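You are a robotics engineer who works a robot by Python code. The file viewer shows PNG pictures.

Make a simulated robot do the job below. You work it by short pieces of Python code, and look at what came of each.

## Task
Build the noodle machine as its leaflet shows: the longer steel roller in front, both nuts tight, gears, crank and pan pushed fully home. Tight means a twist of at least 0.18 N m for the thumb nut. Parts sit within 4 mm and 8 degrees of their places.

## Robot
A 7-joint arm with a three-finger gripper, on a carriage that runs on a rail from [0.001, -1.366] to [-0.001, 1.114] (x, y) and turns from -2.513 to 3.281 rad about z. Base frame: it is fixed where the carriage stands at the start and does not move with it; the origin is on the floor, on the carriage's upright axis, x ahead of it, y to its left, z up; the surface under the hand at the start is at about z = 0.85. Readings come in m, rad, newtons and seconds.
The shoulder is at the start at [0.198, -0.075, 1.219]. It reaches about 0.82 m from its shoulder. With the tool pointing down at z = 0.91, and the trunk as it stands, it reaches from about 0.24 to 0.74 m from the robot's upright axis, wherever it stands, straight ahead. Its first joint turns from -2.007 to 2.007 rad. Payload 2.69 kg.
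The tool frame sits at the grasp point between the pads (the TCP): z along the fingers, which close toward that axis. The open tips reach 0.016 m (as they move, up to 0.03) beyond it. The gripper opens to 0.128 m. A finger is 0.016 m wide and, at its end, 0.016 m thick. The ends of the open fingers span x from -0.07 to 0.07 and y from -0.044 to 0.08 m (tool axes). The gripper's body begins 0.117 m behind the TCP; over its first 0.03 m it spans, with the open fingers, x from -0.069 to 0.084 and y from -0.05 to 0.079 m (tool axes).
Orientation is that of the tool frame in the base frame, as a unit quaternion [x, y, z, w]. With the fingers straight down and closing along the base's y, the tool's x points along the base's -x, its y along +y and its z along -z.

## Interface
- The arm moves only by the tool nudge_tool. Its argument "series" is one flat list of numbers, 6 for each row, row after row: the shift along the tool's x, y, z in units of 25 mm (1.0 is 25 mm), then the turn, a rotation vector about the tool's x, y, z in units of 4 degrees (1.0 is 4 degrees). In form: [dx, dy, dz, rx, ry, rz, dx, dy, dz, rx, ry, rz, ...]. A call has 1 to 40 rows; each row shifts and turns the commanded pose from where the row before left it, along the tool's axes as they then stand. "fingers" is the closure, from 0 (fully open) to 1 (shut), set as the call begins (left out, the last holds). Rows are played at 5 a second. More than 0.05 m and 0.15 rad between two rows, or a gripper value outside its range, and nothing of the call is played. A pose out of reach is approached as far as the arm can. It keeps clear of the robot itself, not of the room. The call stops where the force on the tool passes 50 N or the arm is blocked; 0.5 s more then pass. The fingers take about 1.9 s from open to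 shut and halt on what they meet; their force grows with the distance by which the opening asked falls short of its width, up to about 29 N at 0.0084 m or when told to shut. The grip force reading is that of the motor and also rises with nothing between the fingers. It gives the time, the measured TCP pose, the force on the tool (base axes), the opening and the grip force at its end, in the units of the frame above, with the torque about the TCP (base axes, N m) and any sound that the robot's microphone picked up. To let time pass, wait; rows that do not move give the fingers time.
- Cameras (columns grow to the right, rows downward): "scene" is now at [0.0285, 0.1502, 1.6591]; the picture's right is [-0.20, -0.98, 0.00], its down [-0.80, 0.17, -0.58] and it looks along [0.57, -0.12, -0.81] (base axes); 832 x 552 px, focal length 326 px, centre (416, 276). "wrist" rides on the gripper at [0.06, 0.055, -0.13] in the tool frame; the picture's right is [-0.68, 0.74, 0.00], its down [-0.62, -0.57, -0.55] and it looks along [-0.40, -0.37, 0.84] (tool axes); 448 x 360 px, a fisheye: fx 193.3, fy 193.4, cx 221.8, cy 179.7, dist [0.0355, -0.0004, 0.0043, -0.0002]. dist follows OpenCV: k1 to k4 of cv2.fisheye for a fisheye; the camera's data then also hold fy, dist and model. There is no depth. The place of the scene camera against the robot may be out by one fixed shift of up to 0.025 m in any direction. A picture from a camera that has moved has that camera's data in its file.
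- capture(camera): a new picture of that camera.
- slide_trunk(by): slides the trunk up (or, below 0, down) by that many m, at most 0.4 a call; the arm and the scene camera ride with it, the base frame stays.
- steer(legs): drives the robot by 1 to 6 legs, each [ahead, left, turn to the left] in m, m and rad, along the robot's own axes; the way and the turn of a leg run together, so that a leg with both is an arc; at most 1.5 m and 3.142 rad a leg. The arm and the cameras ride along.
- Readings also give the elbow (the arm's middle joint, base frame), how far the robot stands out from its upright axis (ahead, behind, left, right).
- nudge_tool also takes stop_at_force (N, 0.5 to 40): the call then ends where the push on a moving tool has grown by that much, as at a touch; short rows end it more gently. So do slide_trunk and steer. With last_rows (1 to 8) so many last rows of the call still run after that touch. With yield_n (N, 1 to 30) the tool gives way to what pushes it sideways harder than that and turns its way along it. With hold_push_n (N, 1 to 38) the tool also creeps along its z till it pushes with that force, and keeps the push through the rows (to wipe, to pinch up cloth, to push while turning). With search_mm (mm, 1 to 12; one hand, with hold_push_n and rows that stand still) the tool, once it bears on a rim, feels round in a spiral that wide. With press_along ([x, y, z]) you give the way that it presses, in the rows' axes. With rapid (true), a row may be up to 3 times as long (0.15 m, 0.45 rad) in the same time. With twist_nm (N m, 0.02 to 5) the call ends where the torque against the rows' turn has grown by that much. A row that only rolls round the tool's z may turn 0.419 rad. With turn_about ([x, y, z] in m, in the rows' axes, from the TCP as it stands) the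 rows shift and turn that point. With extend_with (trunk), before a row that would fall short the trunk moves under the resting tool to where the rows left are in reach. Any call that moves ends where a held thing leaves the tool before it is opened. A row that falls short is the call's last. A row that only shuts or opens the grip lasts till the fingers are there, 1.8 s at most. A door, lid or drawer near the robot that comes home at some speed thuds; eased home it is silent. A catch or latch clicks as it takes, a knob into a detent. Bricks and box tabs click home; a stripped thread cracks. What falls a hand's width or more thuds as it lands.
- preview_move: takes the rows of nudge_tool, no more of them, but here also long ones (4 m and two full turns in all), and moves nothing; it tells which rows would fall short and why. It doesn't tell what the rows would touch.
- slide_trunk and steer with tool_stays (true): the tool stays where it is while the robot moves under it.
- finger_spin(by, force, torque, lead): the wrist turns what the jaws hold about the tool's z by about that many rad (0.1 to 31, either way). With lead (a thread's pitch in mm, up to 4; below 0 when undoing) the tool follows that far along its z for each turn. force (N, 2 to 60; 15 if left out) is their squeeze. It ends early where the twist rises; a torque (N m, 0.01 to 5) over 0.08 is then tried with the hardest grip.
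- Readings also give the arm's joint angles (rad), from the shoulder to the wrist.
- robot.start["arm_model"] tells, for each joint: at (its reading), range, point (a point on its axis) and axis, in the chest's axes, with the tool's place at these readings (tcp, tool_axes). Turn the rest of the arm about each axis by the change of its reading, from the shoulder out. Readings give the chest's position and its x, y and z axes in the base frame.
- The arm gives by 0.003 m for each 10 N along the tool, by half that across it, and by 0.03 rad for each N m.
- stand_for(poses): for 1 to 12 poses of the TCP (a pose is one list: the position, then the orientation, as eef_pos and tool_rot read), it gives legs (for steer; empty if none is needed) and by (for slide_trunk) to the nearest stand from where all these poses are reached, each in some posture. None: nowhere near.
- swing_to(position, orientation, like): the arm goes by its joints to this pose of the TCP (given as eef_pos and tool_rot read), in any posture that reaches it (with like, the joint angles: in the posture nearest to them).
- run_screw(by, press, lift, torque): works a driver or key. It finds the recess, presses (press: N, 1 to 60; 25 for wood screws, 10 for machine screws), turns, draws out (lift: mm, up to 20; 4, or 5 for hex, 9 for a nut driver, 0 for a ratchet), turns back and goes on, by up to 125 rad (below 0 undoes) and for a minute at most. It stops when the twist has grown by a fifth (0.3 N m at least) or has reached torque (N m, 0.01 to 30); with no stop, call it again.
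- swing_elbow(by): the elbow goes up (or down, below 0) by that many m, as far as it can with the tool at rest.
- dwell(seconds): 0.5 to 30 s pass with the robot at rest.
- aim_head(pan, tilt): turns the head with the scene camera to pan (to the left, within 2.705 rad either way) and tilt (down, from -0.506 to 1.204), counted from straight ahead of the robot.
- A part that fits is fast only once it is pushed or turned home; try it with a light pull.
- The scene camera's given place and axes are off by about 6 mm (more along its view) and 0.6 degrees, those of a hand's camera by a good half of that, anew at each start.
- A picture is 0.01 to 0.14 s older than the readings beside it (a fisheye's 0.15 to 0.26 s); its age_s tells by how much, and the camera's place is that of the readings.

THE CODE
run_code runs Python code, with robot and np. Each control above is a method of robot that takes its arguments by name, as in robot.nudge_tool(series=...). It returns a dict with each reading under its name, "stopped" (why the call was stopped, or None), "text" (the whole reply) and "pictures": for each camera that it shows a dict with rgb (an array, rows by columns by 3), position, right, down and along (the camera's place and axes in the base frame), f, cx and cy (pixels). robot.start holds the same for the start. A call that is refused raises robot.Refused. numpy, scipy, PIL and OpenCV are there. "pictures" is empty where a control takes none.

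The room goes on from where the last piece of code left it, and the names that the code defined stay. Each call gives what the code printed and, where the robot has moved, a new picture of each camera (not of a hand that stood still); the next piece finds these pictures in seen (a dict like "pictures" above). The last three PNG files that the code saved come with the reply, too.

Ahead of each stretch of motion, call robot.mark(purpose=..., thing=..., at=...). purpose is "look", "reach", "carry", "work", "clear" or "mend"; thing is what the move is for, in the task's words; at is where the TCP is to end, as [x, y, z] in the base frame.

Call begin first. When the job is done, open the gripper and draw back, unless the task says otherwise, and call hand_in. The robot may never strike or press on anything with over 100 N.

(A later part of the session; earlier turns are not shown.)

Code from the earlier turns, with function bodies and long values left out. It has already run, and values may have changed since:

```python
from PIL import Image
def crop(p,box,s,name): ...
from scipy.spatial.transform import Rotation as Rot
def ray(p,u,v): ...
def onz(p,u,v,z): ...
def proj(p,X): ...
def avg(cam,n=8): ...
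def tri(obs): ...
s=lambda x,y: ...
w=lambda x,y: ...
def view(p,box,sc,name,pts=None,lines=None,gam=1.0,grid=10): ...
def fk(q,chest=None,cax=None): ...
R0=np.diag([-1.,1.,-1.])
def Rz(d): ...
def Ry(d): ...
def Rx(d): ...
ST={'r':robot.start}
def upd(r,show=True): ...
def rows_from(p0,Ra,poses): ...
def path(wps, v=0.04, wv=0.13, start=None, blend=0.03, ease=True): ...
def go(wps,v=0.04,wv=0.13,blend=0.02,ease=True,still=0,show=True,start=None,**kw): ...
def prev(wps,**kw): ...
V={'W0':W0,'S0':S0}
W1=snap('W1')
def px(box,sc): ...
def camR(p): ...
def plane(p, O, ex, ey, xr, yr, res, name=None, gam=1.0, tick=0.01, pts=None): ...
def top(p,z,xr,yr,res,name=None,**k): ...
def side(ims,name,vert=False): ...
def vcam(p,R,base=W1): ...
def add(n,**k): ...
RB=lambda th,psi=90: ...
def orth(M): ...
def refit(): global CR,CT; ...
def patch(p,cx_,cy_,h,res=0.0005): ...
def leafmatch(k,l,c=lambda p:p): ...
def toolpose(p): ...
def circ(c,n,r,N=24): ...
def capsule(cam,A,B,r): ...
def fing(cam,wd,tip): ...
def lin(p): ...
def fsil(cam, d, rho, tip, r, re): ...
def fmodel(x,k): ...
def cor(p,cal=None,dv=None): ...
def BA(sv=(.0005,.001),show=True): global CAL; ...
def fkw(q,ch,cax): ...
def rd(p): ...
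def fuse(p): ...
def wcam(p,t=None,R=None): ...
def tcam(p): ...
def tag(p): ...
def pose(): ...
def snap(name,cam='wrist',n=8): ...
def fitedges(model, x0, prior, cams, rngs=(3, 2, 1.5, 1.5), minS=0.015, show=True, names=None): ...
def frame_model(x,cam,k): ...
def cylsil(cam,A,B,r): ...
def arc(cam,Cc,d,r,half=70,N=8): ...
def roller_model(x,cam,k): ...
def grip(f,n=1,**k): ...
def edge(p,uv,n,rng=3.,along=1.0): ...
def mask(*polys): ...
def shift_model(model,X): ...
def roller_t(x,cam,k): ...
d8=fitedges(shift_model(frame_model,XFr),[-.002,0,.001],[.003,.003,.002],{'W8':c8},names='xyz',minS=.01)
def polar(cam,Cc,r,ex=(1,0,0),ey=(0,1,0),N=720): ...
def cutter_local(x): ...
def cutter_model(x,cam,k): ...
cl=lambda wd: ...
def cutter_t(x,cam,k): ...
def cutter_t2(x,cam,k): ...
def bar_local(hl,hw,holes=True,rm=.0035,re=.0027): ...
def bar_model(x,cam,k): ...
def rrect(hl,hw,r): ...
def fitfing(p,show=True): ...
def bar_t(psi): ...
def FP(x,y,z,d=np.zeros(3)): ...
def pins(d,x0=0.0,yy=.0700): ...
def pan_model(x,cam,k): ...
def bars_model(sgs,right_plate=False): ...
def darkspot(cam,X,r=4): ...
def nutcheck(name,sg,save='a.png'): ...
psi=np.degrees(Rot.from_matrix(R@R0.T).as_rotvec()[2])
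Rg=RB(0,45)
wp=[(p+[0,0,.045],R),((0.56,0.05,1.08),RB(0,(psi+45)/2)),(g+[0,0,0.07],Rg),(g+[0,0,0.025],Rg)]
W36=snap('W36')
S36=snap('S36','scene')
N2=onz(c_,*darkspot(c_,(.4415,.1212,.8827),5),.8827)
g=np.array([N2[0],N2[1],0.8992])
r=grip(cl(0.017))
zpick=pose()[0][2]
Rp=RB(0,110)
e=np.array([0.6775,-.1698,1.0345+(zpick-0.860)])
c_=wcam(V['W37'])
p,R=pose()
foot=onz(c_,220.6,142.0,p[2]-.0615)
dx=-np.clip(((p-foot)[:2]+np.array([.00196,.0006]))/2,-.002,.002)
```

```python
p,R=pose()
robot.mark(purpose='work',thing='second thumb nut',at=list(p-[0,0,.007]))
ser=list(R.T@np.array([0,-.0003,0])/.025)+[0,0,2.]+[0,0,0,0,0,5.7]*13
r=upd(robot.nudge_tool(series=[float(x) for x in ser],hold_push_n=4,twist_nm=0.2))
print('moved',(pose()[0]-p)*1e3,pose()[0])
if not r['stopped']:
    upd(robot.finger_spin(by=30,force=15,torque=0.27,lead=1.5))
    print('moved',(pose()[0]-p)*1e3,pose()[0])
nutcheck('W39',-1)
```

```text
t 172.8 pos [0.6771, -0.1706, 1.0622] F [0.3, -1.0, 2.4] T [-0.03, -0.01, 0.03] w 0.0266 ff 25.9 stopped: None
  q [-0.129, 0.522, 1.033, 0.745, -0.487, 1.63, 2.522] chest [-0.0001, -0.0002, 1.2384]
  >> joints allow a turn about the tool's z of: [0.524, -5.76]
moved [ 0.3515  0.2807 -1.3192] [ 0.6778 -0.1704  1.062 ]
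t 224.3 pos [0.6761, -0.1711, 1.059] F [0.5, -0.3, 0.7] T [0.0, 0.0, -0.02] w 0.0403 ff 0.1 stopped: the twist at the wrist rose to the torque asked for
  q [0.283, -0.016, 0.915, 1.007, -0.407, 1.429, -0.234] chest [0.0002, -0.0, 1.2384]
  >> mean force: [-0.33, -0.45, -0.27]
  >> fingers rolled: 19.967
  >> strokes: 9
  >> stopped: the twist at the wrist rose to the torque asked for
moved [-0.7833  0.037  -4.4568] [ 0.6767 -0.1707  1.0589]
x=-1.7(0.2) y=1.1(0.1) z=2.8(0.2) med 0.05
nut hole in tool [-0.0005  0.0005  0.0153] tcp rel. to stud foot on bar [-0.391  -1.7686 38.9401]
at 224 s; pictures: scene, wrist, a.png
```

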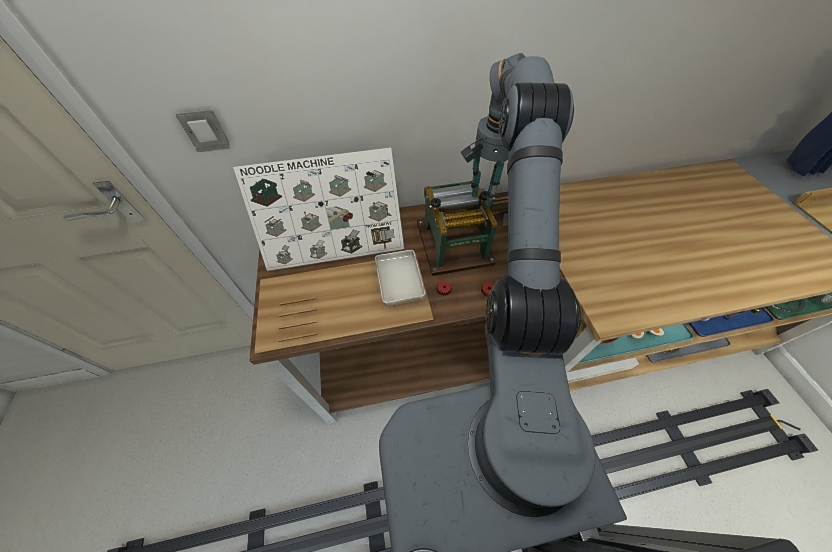

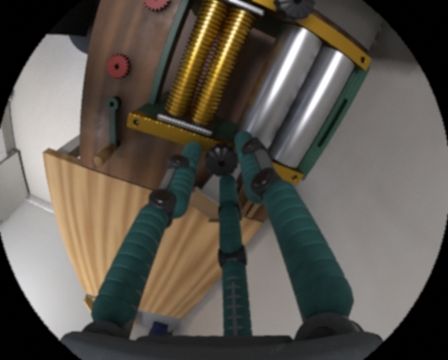

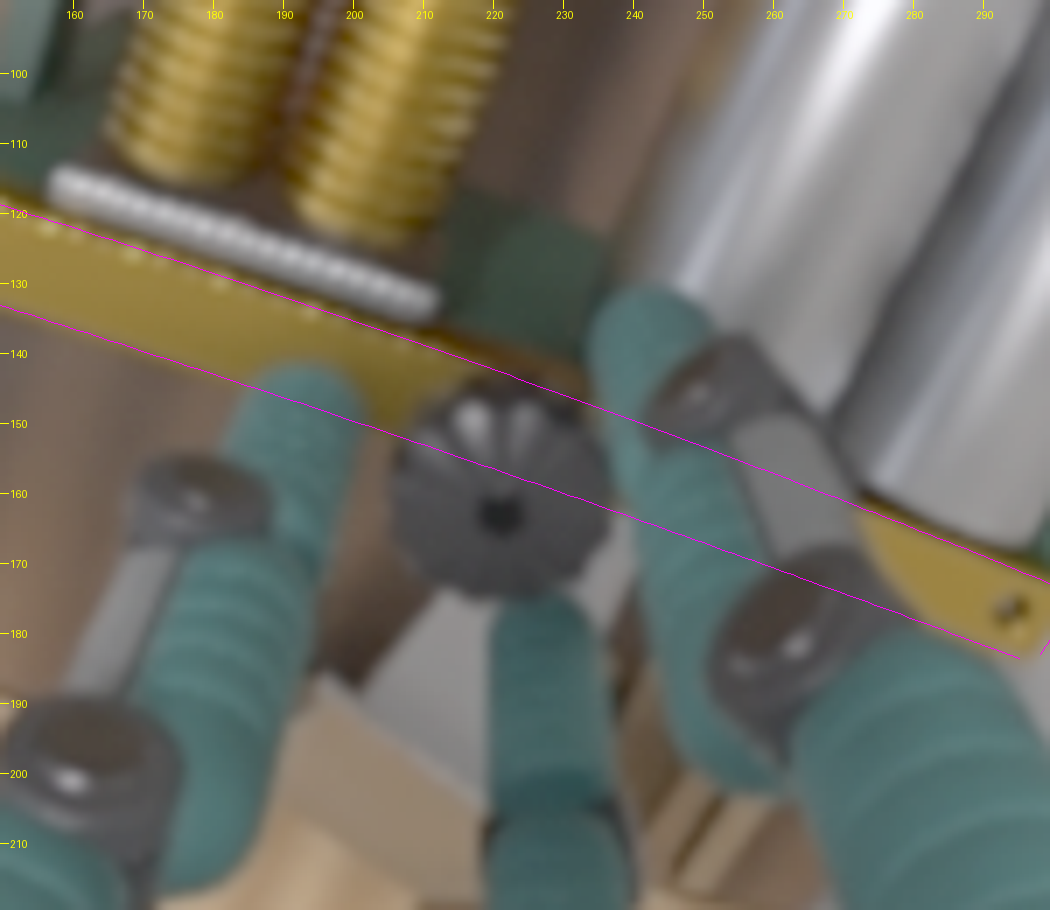

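```python
view(V['W37'],(90,0,210,110),10,'a.png',gam=.7)
view(V['W17'],(30,0,130,135),9,'b.png',gam=.7)
view(V['W16'],(40,0,135,135),9,'c.png',gam=.7)
```

```text
at 224 s; pictures: a.png, b.png, c.png
```

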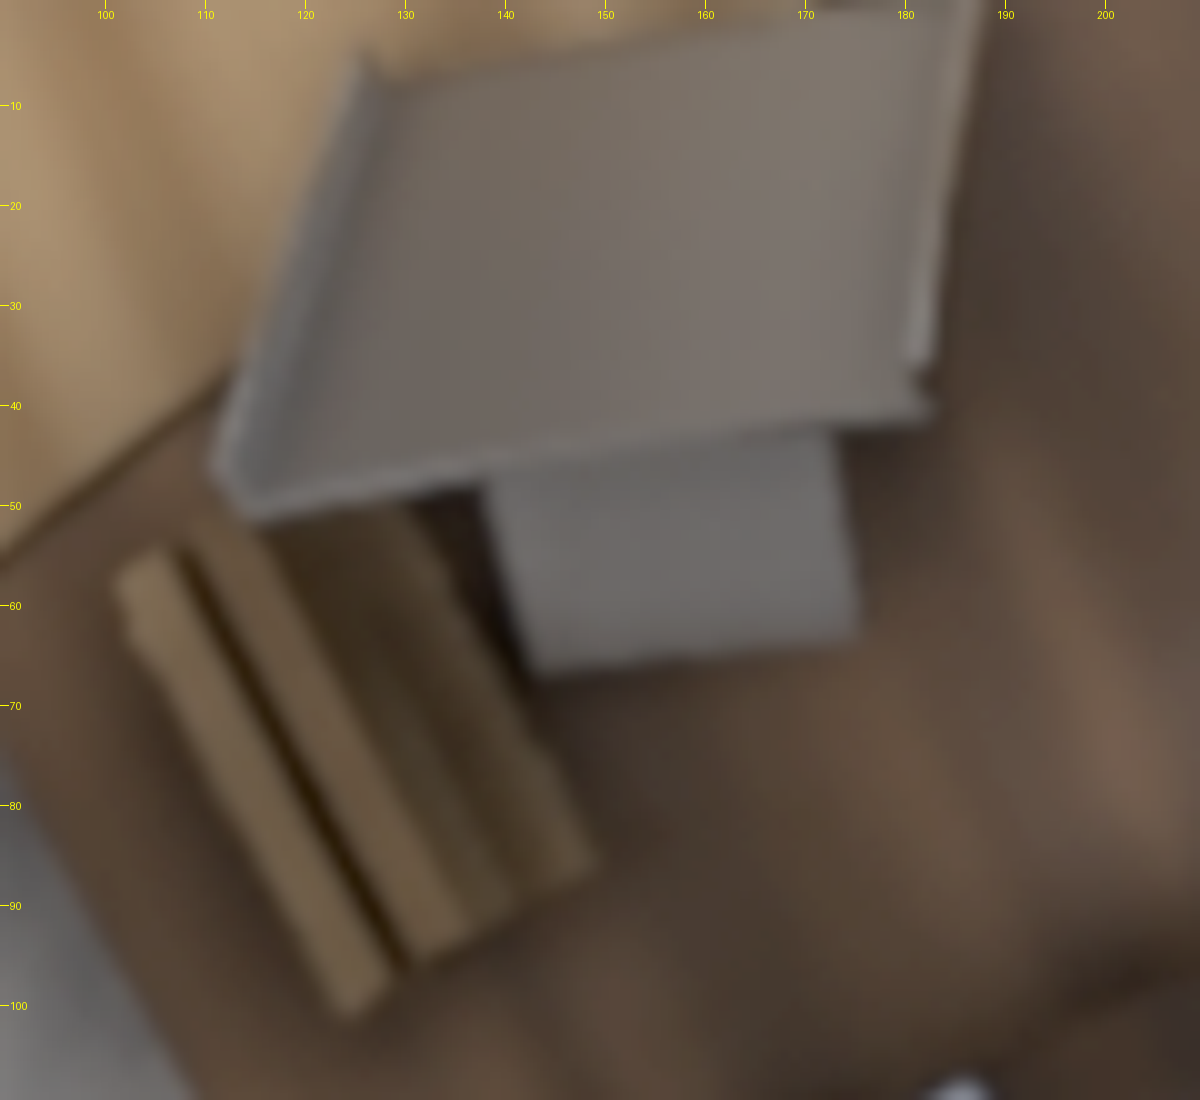

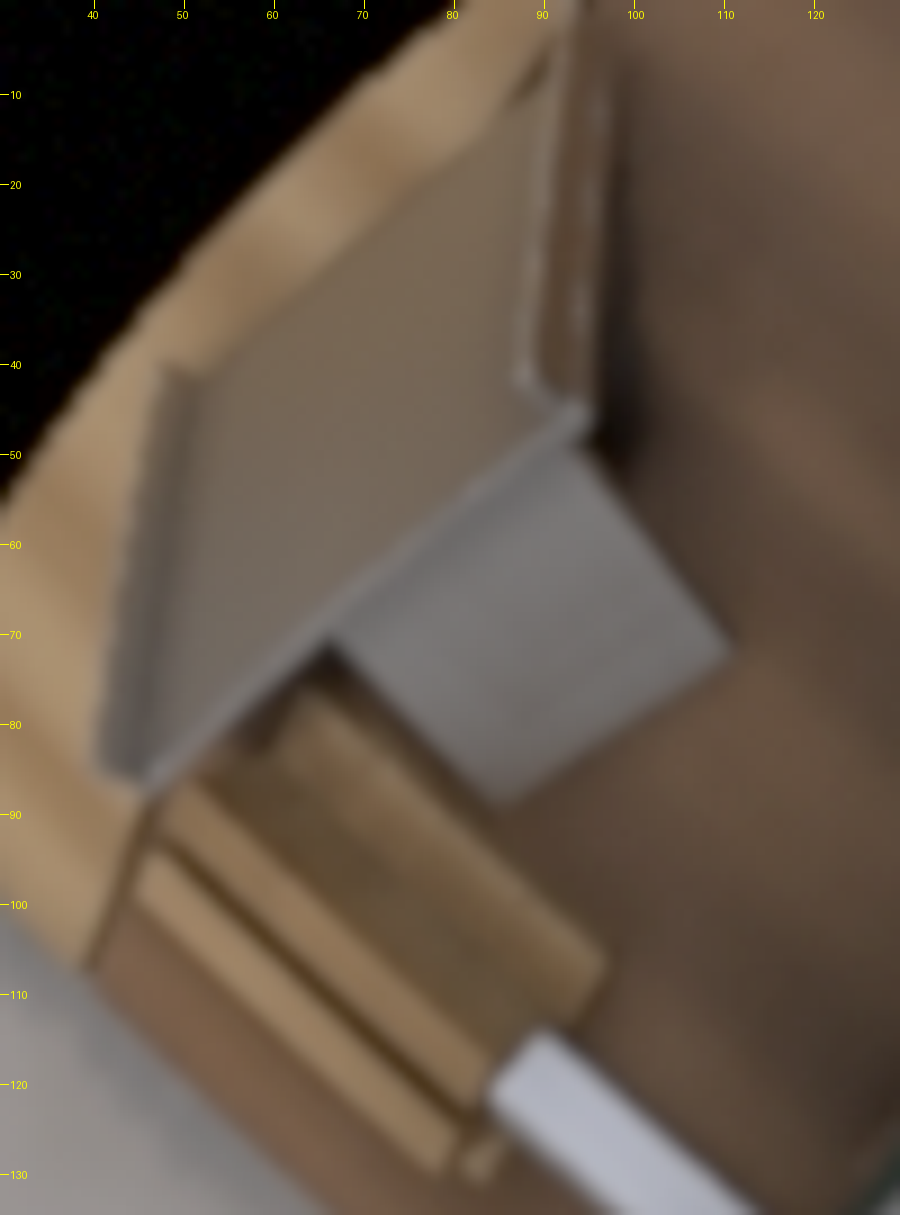

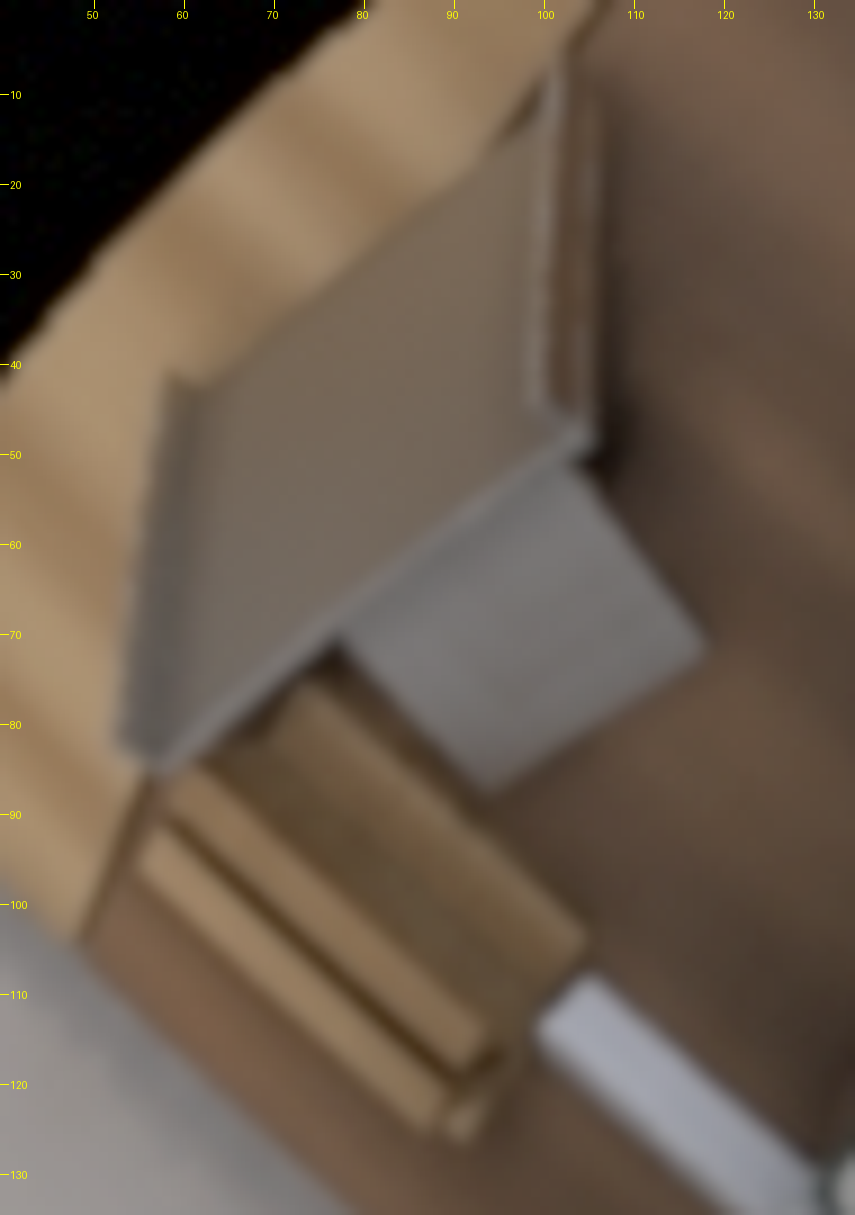

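```python
view(V['W22'],(35,55,115,175),9,'a.png',gam=.7)
view(V['W2'],(45,95,110,190),11,'b.png',gam=.7)
view(V['S10'],(480,185,550,245),16,'c.png',gam=.7)
```

```text
at 224 s; pictures: a.png, b.png, c.png
```

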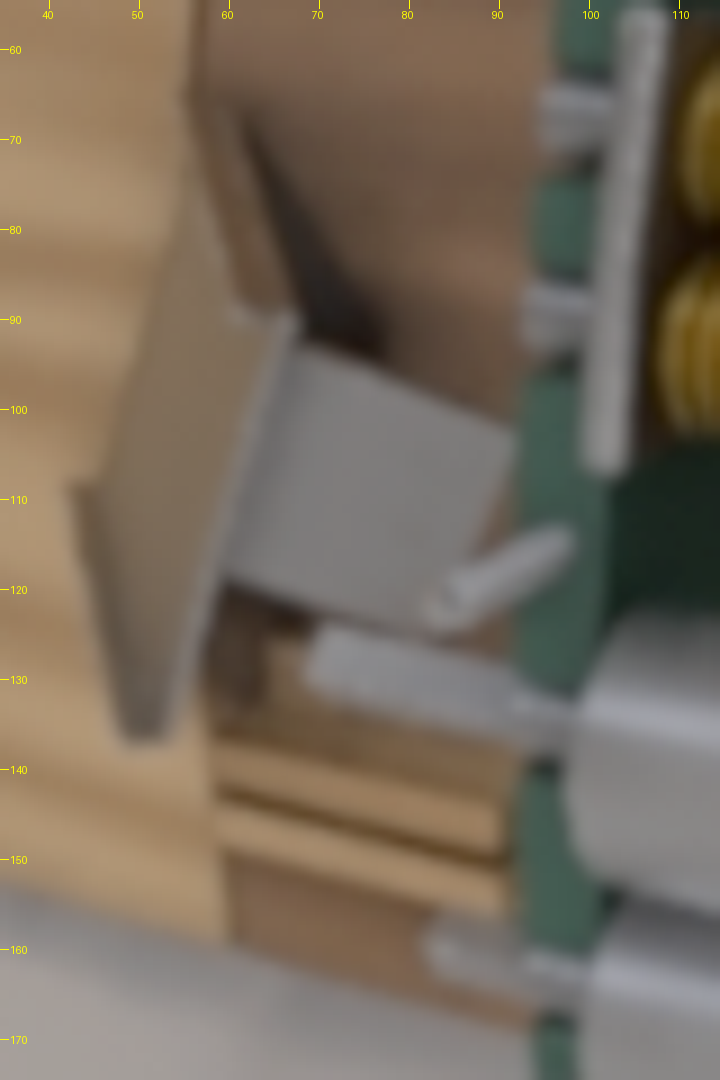

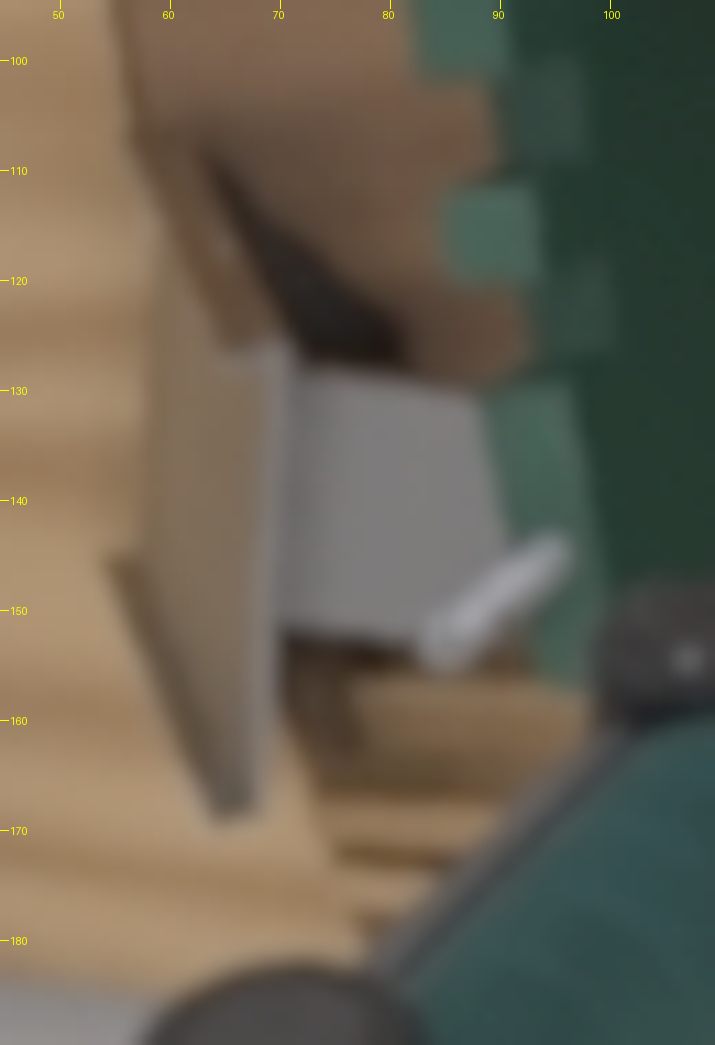

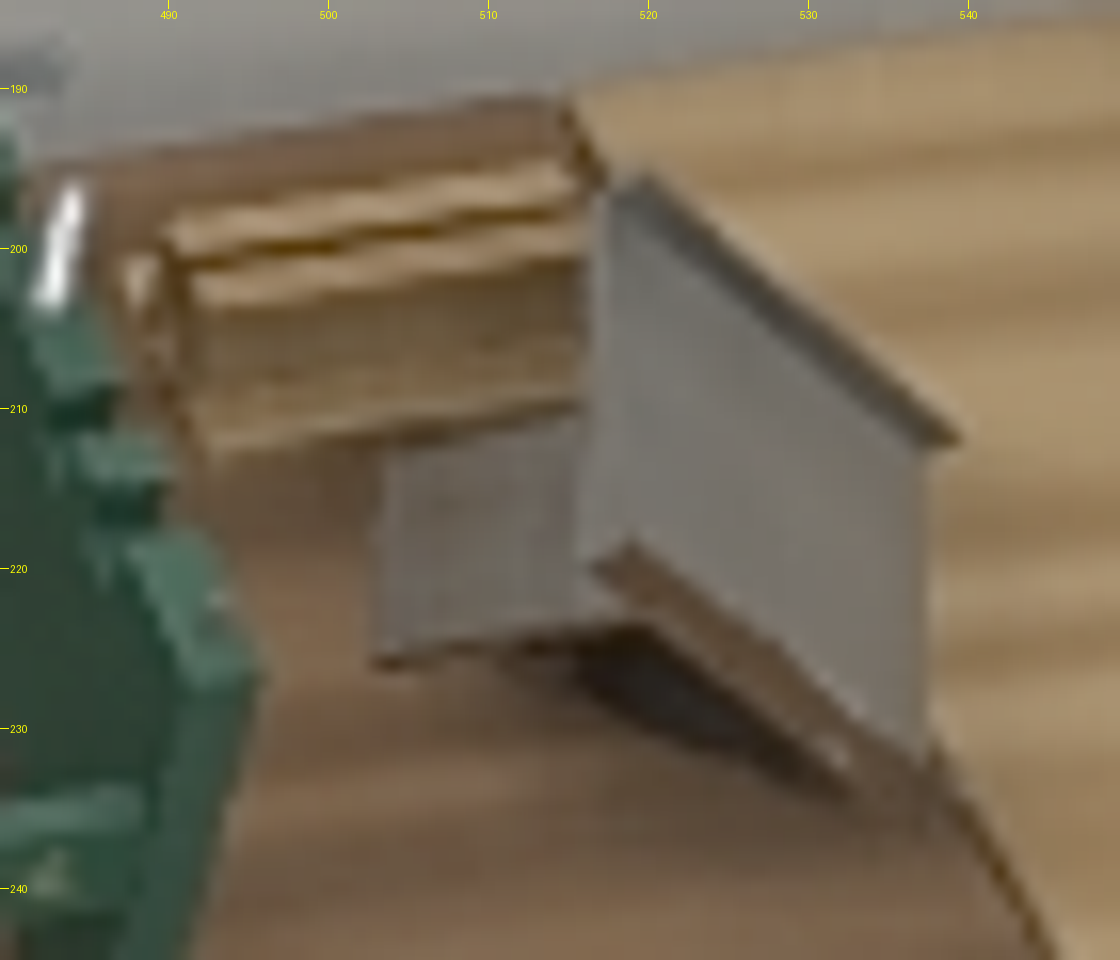

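```python
f37=px((90,0),10);f17=px((30,0),9);f16=px((40,0),9);f22=px((35,55),9);fS=px((480,185),16)
CS={k:wcam(V[k]) for k in('W37','W38','W17','W16','W22','W2')};CS['S']=cor(V['S10'])
fs=dict(W37=f37,W17=f17,W16=f16,W22=f22,S=fS)
CP=dict(tabF=dict(W37=(860,635),W17=(737,652),W16=(712,645),W22=(517,432),S=(368,662)),
 tabR=dict(W37=(535,678),W17=(503,808),W16=(487,797),S=(388,452)),
 ridF=dict(W37=(935,412),W17=(590,420),W16=(595,437),W22=(298,318),S=(585,575)),
 ridR=dict(W37=(250,520),W17=(150,797),W16=(165,778),W22=(165,742),S=(600,195)),
 lipF=dict(W37=(918,365),W17=(523,380),W16=(537,400),W22=(235,315),S=(632,540)),
 lipR=dict(W37=(212,465),W17=(97,765),W16=(113,745),W22=(120,742),S=(645,175)),
 lipRe=dict(W37=(360,50),W17=(163,365),W16=(170,370),W22=(68,485),S=(960,440)),
 plRe=dict(W37=(395,80),W17=(200,380),W16=(210,385),W22=(97,485),S=(922,450)),
 lipFe=dict(W16=(556,60),W22=(187,95),S=(945,780)),
 standA=dict(W37=(347,1020),W17=(440,1180),W16=(425,1137),S=(160,212)))
CX={}
for n,o_ in CP.items():
    CX[n],e=tri([(CS[k],fs[k](*uv)) for k,uv in o_.items()]);print(n,CX[n],e)
print('wall/back edge',onz(CS['W17'],*f17(90,970),.85),onz(CS['W1'] if 'W1' in CS else wcam(W1),280,187.5,.85))
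```

```text
tabF [ 0.7158 -0.2795  0.8514] [1.1, 0.4, 1.5, 0.8, 1.3]
tabR [ 0.7706 -0.302   0.8545] [2.0, 1.5, 1.4, 1.1]
ridF [ 0.6818 -0.2994  0.9056] [0.8, 0.3, 1.3, 0.5, 0.7]
ridR [ 0.7809 -0.3396  0.9109] [1.9, 0.3, 1.6, 1.3, 0.6]
lipF [ 0.6795 -0.3054  0.9174] [0.7, 0.8, 1.0, 0.9, 1.0]
lipR [ 0.7801 -0.3493  0.9159] [1.9, 0.4, 1.2, 1.1, 0.7]
lipRe [ 0.7477 -0.4243  0.8564] [1.8, 1.0, 2.0, 0.5, 1.3]
plRe [ 0.7455 -0.4144  0.8556] [1.6, 0.8, 3.1, 0.9, 1.4]
lipFe [ 0.646 -0.371  0.868] [1.7, 1.4, 0.6]
standA [ 0.8203 -0.2626  0.8861] [1.6, 1.0, 1.6, 1.1]
wall/back edge [ 0.8755 -0.3846  0.85  ] [0.883 0.065 0.85 ]
at 224 s; pictures: none, as the robot has not moved
```

```python
RH=lambda psi,yaw=0:Rz(-yaw)@Rx(90)@Rz(psi)@R0
def qp(p,R): return [float(v) for v in list(p)+list(Rot.from_matrix(R).as_quat())]
for yaw in (0,1,2,3):
    r=robot.stand_for(poses=[qp((0.744,-0.208,1.002),RH(10,yaw)),qp((0.744,-0.24,1.002),RH(10,yaw)),qp((0.484,-0.148,0.882),RB(0,-40))]);print(yaw,r['text'])
def sq_lines(cam,cx_,cz,ye,y0,ang,h=0.004):
    cs_=[np.array([cx_+h*2**.5*np.cos(ang+i*np.pi/2),0,cz+h*2**.5*np.sin(ang+i*np.pi/2)]) for i in range(4)];Y=np.array([0,1.,0])
    visf=[np.array([np.cos(ang+(i+.5)*np.pi/2),0,np.sin(ang+(i+.5)*np.pi/2)])@(cam['position']-cs_[i])>0 for i in range(4)]
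    L=[[cs_[i]+Y*ye,cs_[i]+Y*y0] for i in range(4) if visf[i] or visf[i-1]]
    L+=[[cs_[i]+Y*ye,cs_[(i+1)%4]+Y*ye] for i in range(4) if visf[i] or cam['position'][1]<ye]
    return L
ims=[]
for k,d in(('W9',d8),('W17',np.array([-.0026,0,0])),('W37',np.array([-.0024,0,.0038])),('W38',np.array([-.0013,.0002,.0036])),('W13',np.array([-.0035,.0004,.0007])),('W14',np.array([-.0035,.0004,.0007]))):
    c=wcam(V[k]);c['position']=c['position']-d;row=[]
    for cx_ in(.7051,.7462):
        A=np.array([cx_,0,1.0003]);v=c['position']-A;v[1]=0;v/=np.linalg.norm(v);n=np.array([v[2],0,-v[0]])
        print(k,cx_,'view angle',np.degrees(np.arctan2(v[2],v[0])).round(1))
        row.append(plane(c,A,n,(0,1,0),(-.012,.012),(-.225,-.17),.0001,gam=.7,tick=.002))
    ims+=row
side(ims[:6],'t1.jpg');side(ims[6:],'t2.jpg');side([Image.open('t1.jpg'),Image.open('t2.jpg')],'a.png',True)
```

```text
0 legs: None
by: None
1 legs: None
by: None
2 legs: None
by: None
3 legs: [[0.0004, -0.5242, 0.0], [0.0, 0.0, 0.262]]
by: -0.2
W9 0.7051 view angle 100.7
W9 0.7462 view angle 115.5
W17 0.7051 view angle 126.1
W17 0.7462 view angle 135.1
W37 0.7051 view angle 104.6
W37 0.7462 view angle 114.7
W38 0.7051 view angle 107.1
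W38 0.7462 view angle 117.8
W13 0.7051 view angle 151.3
W13 0.7462 view angle 157.3
W14 0.7051 view angle 151.7
W14 0.7462 view angle 157.5
at 224 s; pictures: scene, wrist, a.png
```

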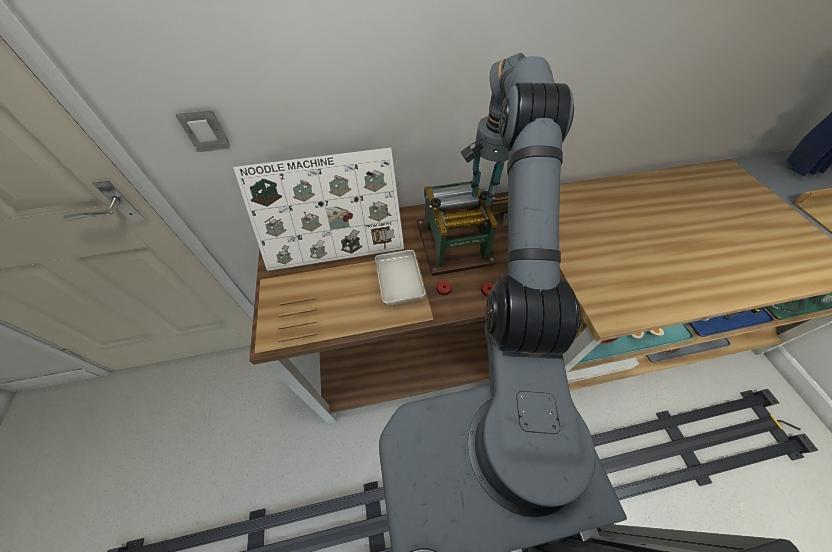

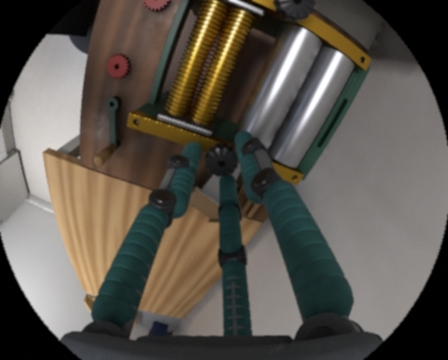

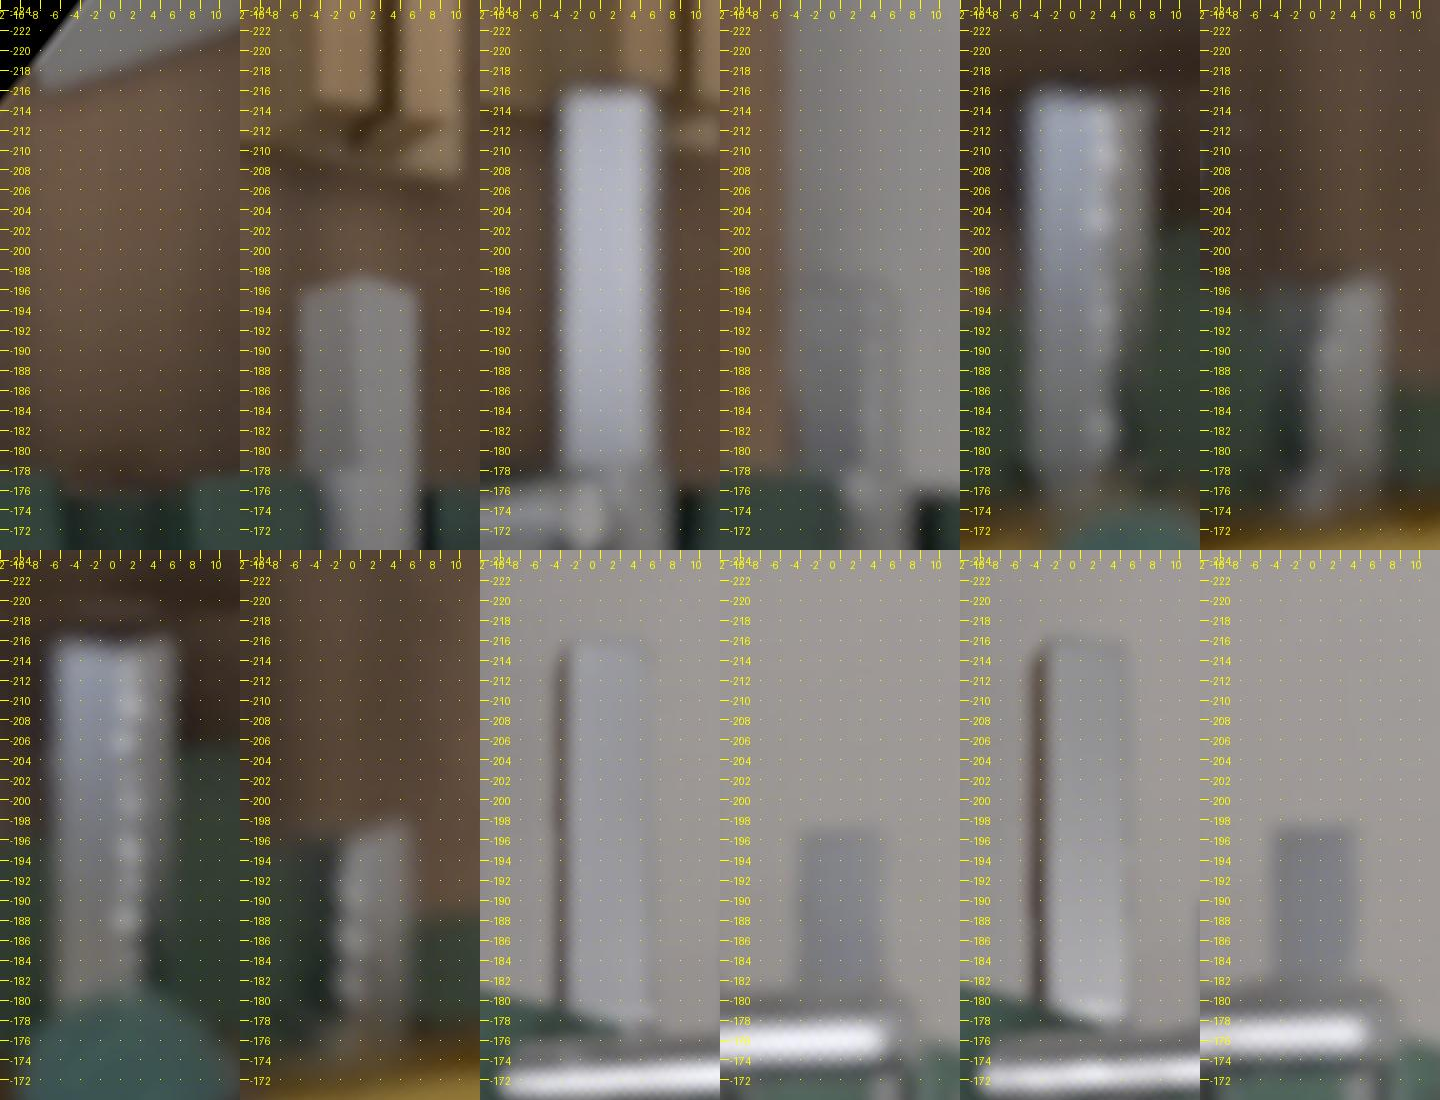

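```python
p,R=pose()
psi=np.degrees(Rot.from_matrix(R@R0.T).as_rotvec()[2]);print(psi)
Rg=RB(0,-23.4);g=np.array([.4832,-.1482,0.8815])
wp=[(p+[0,0,.04],R),((0.55,-0.155,1.07),Rg),(g+[0,0,0.08],Rg),(g+[0,0,0.022],Rg)]
robot.mark(purpose='reach',thing='first gear',at=list(g))
go(wp,v=0.035,blend=.015,fingers=cl(0.056),still=1)
W40=snap('W40');c_=wcam(W40)
def gearfit(cam,Cc,ex=(1,0,0),ey=(0,1,0),show=True):
    Cc=np.array(Cc,float);ex=np.array(ex,float);ey=np.array(ey,float);n=np.cross(ex,ey)
    u=darkspot(cam,Cc,9);d=ray(cam,*u);Cc=cam['position']+d*((Cc-cam['position'])@n)/(d@n)
    return Cc
G2=gearfit(c_,(.4832,-.1482,.8625));print(G2)
print(tri([(wcam(V[k]),darkspot(wcam(V[k]),G2,r_)) for k,r_ in(('W40',9),('W2',5),('W16',5),('W27',5),('W36',4),('W37',4))]))
top(c_,.8625,(G2[0]-.035,G2[0]+.035),(G2[1]-.035,G2[1]+.035),.00007,'a.png',gam=.7,tick=.005)
view(c_,(0,0,448,360),3,'b.png',gam=.7,grid=20)
```

```text
-25.353469574293573
t 227.4 pos [0.486, -0.1467, 0.9035] F [0.4, -0.4, 0.6] T [-0.02, 0.05, -0.02] w 0.0554 ff 0.1 stopped: None
  q [0.281, 0.082, 0.812, 2.218, -0.026, 0.133, 0.01] chest [0.0, 0.0001, 1.2384]
  >> joints allow a turn about the tool's z of: [3.316, -3.142]
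  err mm [ 1.8611  1.3169 -0.8645] deg [ 0.0978  0.1755 -0.211 ]
[ 0.4856 -0.1489  0.8625]
(array([ 0.4828, -0.1483,  0.8647]), [2.4, 1.6, 1.0, 0.9, 0.5, 3.1])
at 227 s; pictures: scene, wrist, a.png, b.png
```

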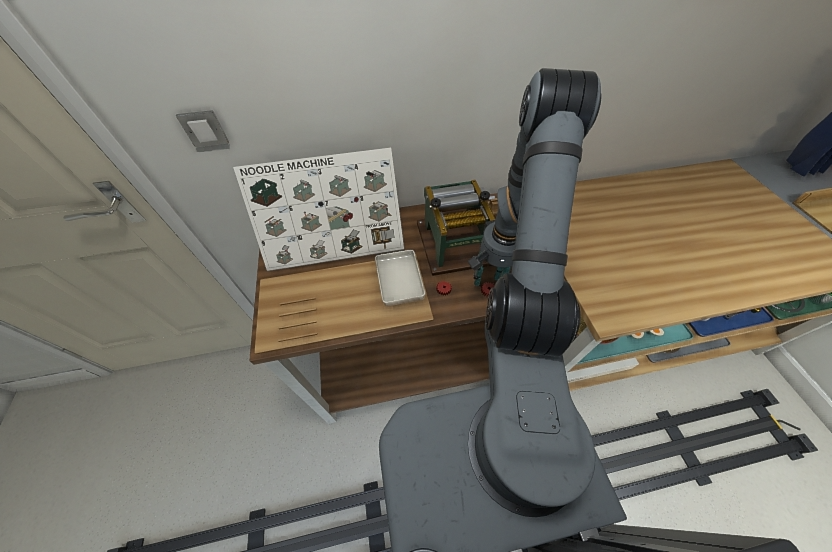

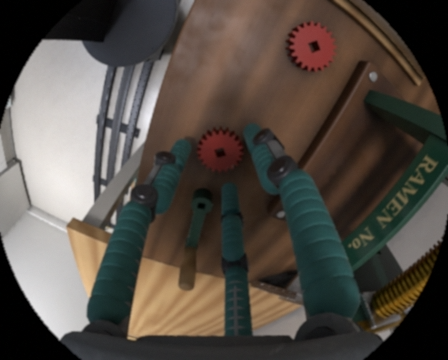

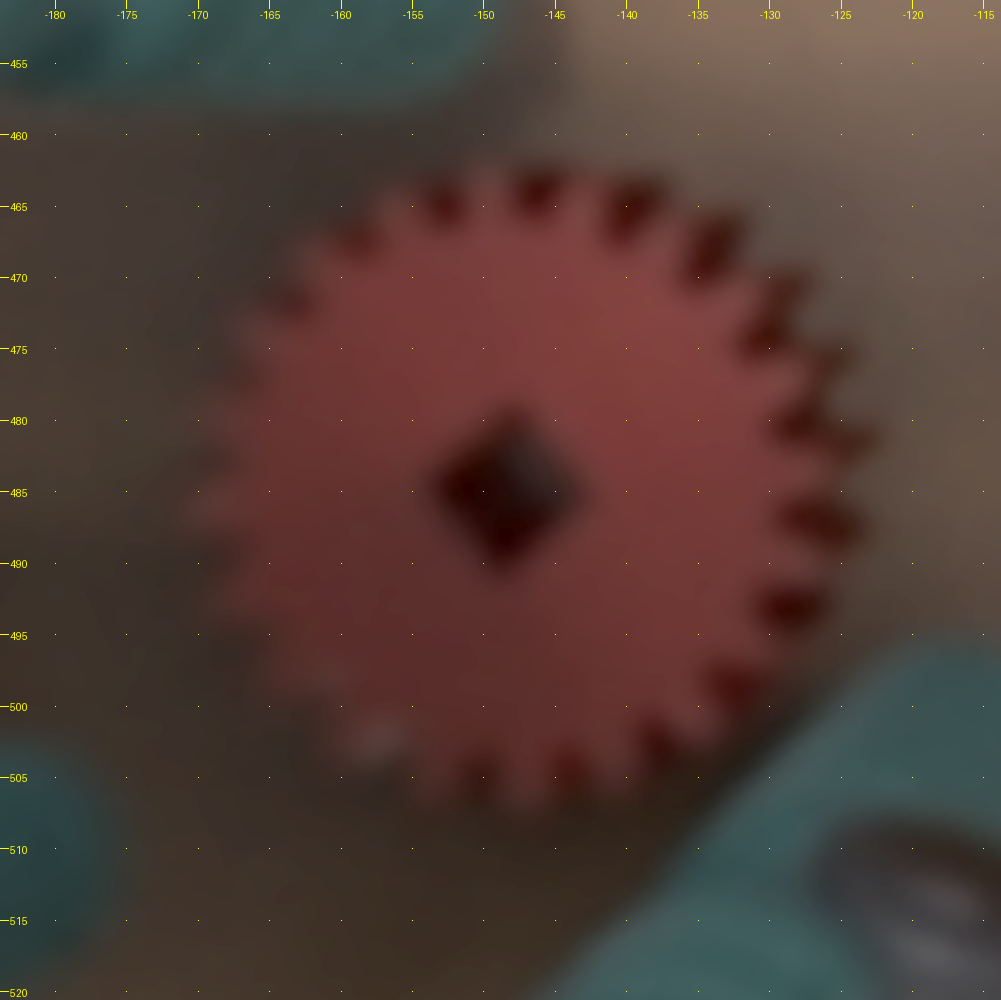

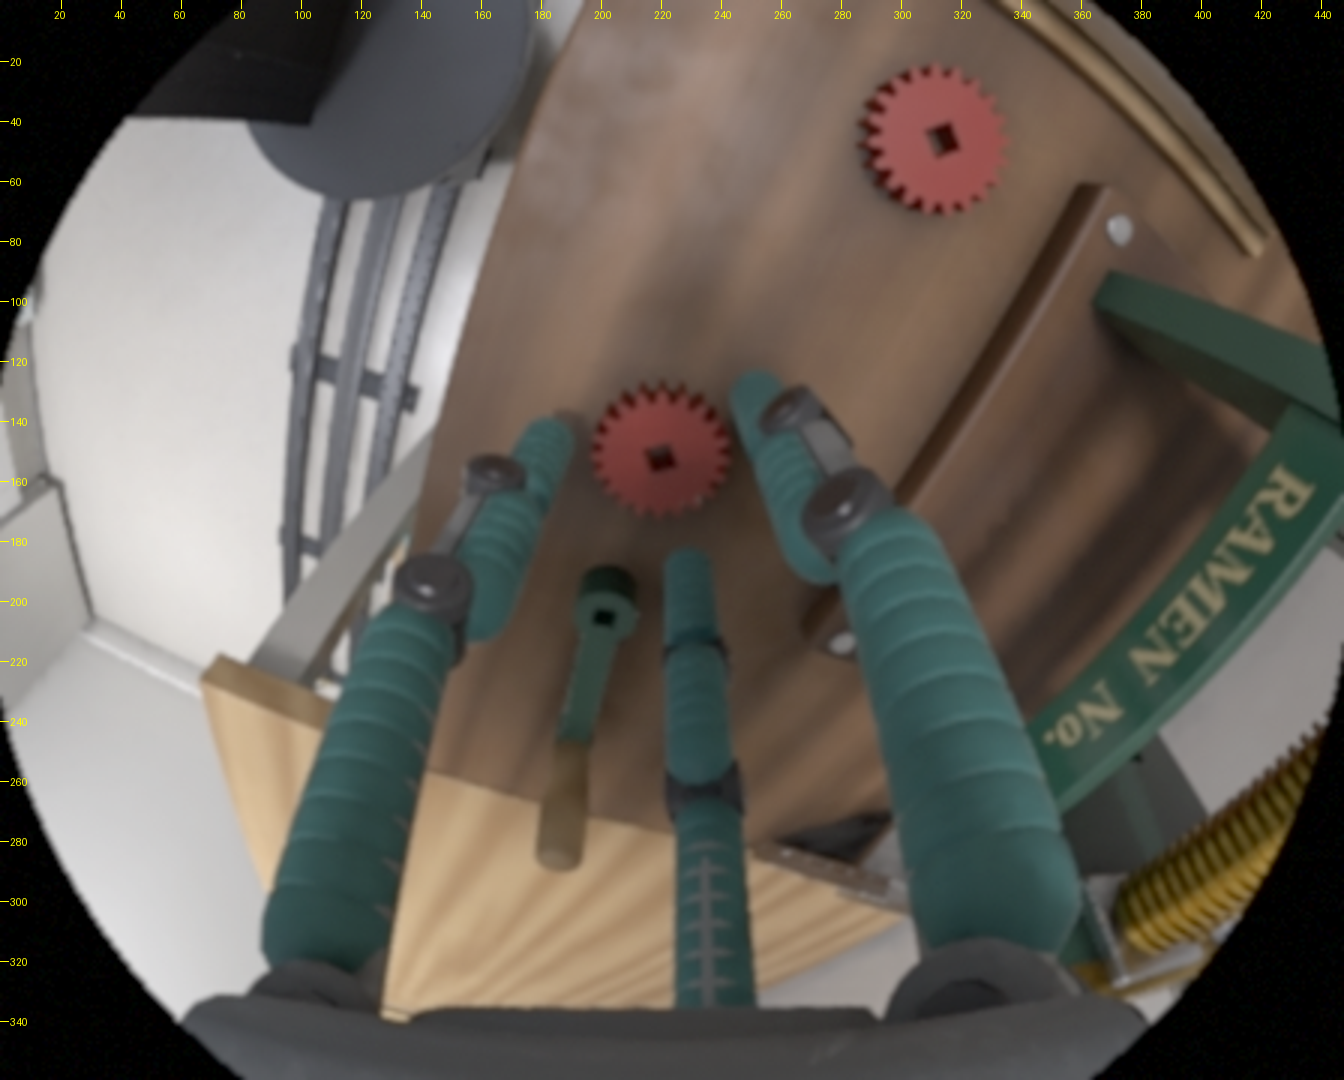

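```python
p,R=pose()
g=np.array([.4846,-.1480,0.876])
p0,Ra,ps=path([(g+[0,0,.019],Rg),(g,Rg)],v=0.004,ease=False,blend=.002)
ser=rows_from(p0,Ra,ps)+[0,0,-.001/.025,0,0,0]
upd(robot.nudge_tool(series=ser,stop_at_force=3,last_rows=1));print(pose()[0])
r=grip(cl(0.033));print(pose()[0])
W41=snap('W41');t_=tcam(W41)
plane(t_,(0,0,pose()[0][2]-.8625),(1,0,0),(0,1,0),(-.035,.035),(-.035,.035),.00007,'a.png',gam=.7,tick=.005);
```

```text
t 229.5 pos [0.4826, -0.1487, 0.8797] F [0.2, -1.2, 0.9] T [0.0, 0.02, 0.01] w 0.0554 ff 0.1 stopped: stopped in row 8: the force on the tool changed by as much as was asked; the commanded pose now lies on the row's line, as far along as the tool got
  q [0.288, 0.08, 0.892, 2.208, 0.04, 0.04, -0.017] chest [-0.0002, -0.0, 1.2384]
  >> joints allow a turn about the tool's z of: [3.142, -3.142]
  >> stopped in row 8: the force on the tool changed by as much as was asked; the commanded pose now lies on the row's line, as far along as the tool got
[ 0.4828 -0.1488  0.8799]
t 230.7 pos [0.4839, -0.1487, 0.8808] F [-0.7, 0.1, 0.0] T [0.01, 0.03, 0.0] w 0.0394 ff 16.7 stopped: None
  q [0.288, 0.077, 0.892, 2.208, 0.047, 0.044, -0.028] chest [0.0001, -0.0, 1.2384]
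  >> mean force: [-0.24, -0.29, 0.11]
  >> joints allow a turn about the tool's z of: [3.142, -3.142]
[ 0.4832 -0.1484  0.88  ]
at 231 s; pictures: scene, wrist, a.png
```

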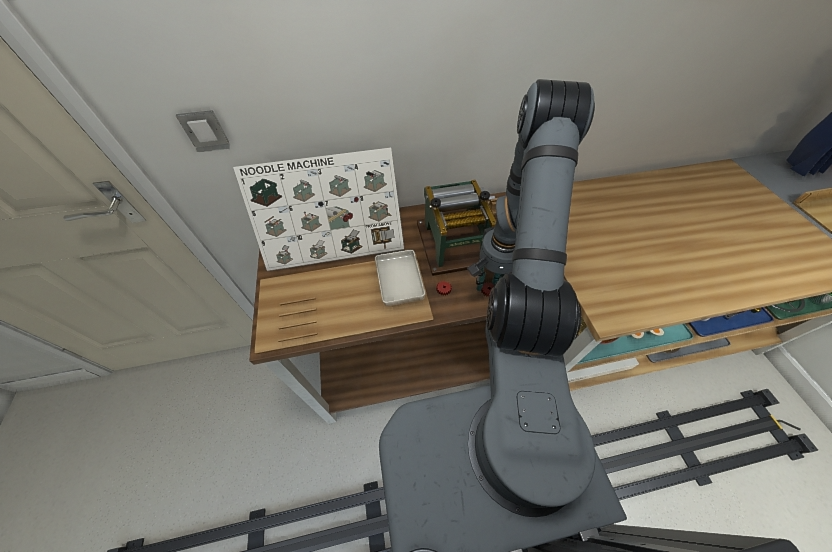

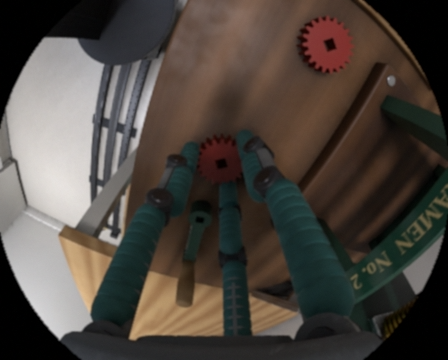

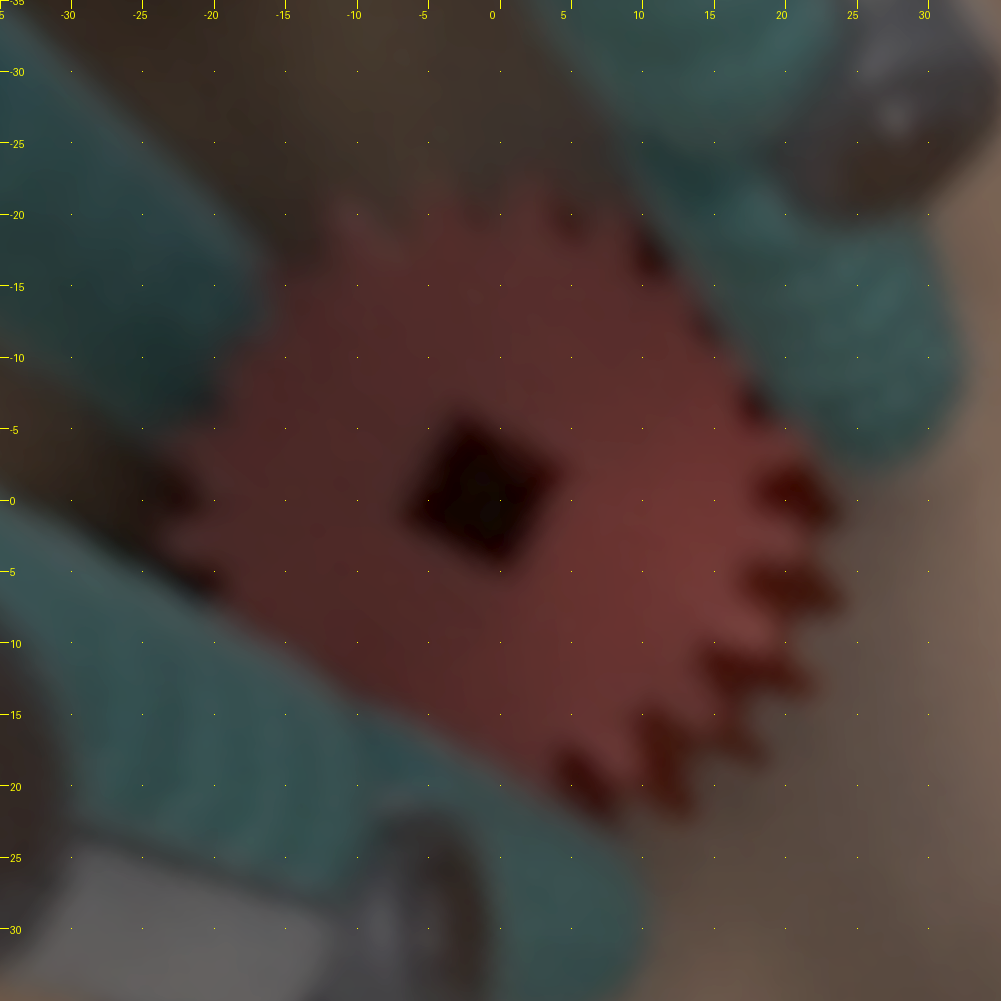

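```python
p,R=pose()
robot.mark(purpose='carry',thing='first gear',at=[0.744,-0.228,1.002])
go([(p+[0,0,.05],Rg),((0.50,-0.22,1.0),Rg)],v=0.03,fingers=cl(0.029))
upd(robot.steer(legs=[[0,-0.497,0]],tool_stays=True));print(ST['r']['robot x, y, heading'])
upd(robot.slide_trunk(by=-0.228,tool_stays=True))
for yaw in(0,.5,1,1.5,2,3):
    print(yaw);prev([((0.60,-0.28,1.02),Rx(45)@Rz(-7)@R0),((0.744,-0.28,1.002),RH(10,yaw)),((0.744,-0.228,1.002),RH(10,yaw)),((0.744,-0.205,1.002),RH(10,yaw))])
```

```text
t 232.8 pos [0.4992, -0.2217, 1.0032] F [-0.1, -0.2, -0.8] T [-0.01, -0.03, 0.01] w 0.0393 ff 28.4 stopped: None
  q [0.419, 0.072, 0.565, 2.025, -0.162, 0.641, -0.25] chest [0.0001, -0.0001, 1.2384]
  >> joints allow a turn about the tool's z of: [3.491, -2.967]
  err mm [-0.8291 -1.2037  1.9168] deg [0.1299 0.077  0.1473]
t 243.1 pos [0.4983, -0.2148, 1.0025] F [0.4, -0.2, -1.3] T [0.0, 0.0, -0.02] w 0.0393 ff 27.7 stopped: None
  q [-0.483, -0.112, 0.63, 1.887, -0.185, 0.726, 0.81] chest [0.0001, -0.4909, 1.2375]
[0.0003, -0.4894, 0.0]
t 247.0 pos [0.4984, -0.2149, 1.0029] F [0.1, 0.1, -1.3] T [0.03, 0.01, 0.0] w 0.0393 ff 28.2 stopped: None
  q [-0.466, -0.136, 0.335, 1.34, -0.546, 1.766, 0.459] chest [0.0003, -0.4916, 1.0119]
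0
would fall short: row 2, 3 (row 2: the arm is stretched; short by 0.005 m and 0.017 rad; no clear posture reaches the last pose from here; it does with the tool turned by [0.209, 0.0, -0.157] rad about the base axes; with extend_with the robot looks for a place from which the rows are in reach)
0.5
every row is in reach
1
every row is in reach
1.5
every row is in reach
2
every row is in reach
3
every row is in reach
at 247 s; pictures: scene, wrist
```

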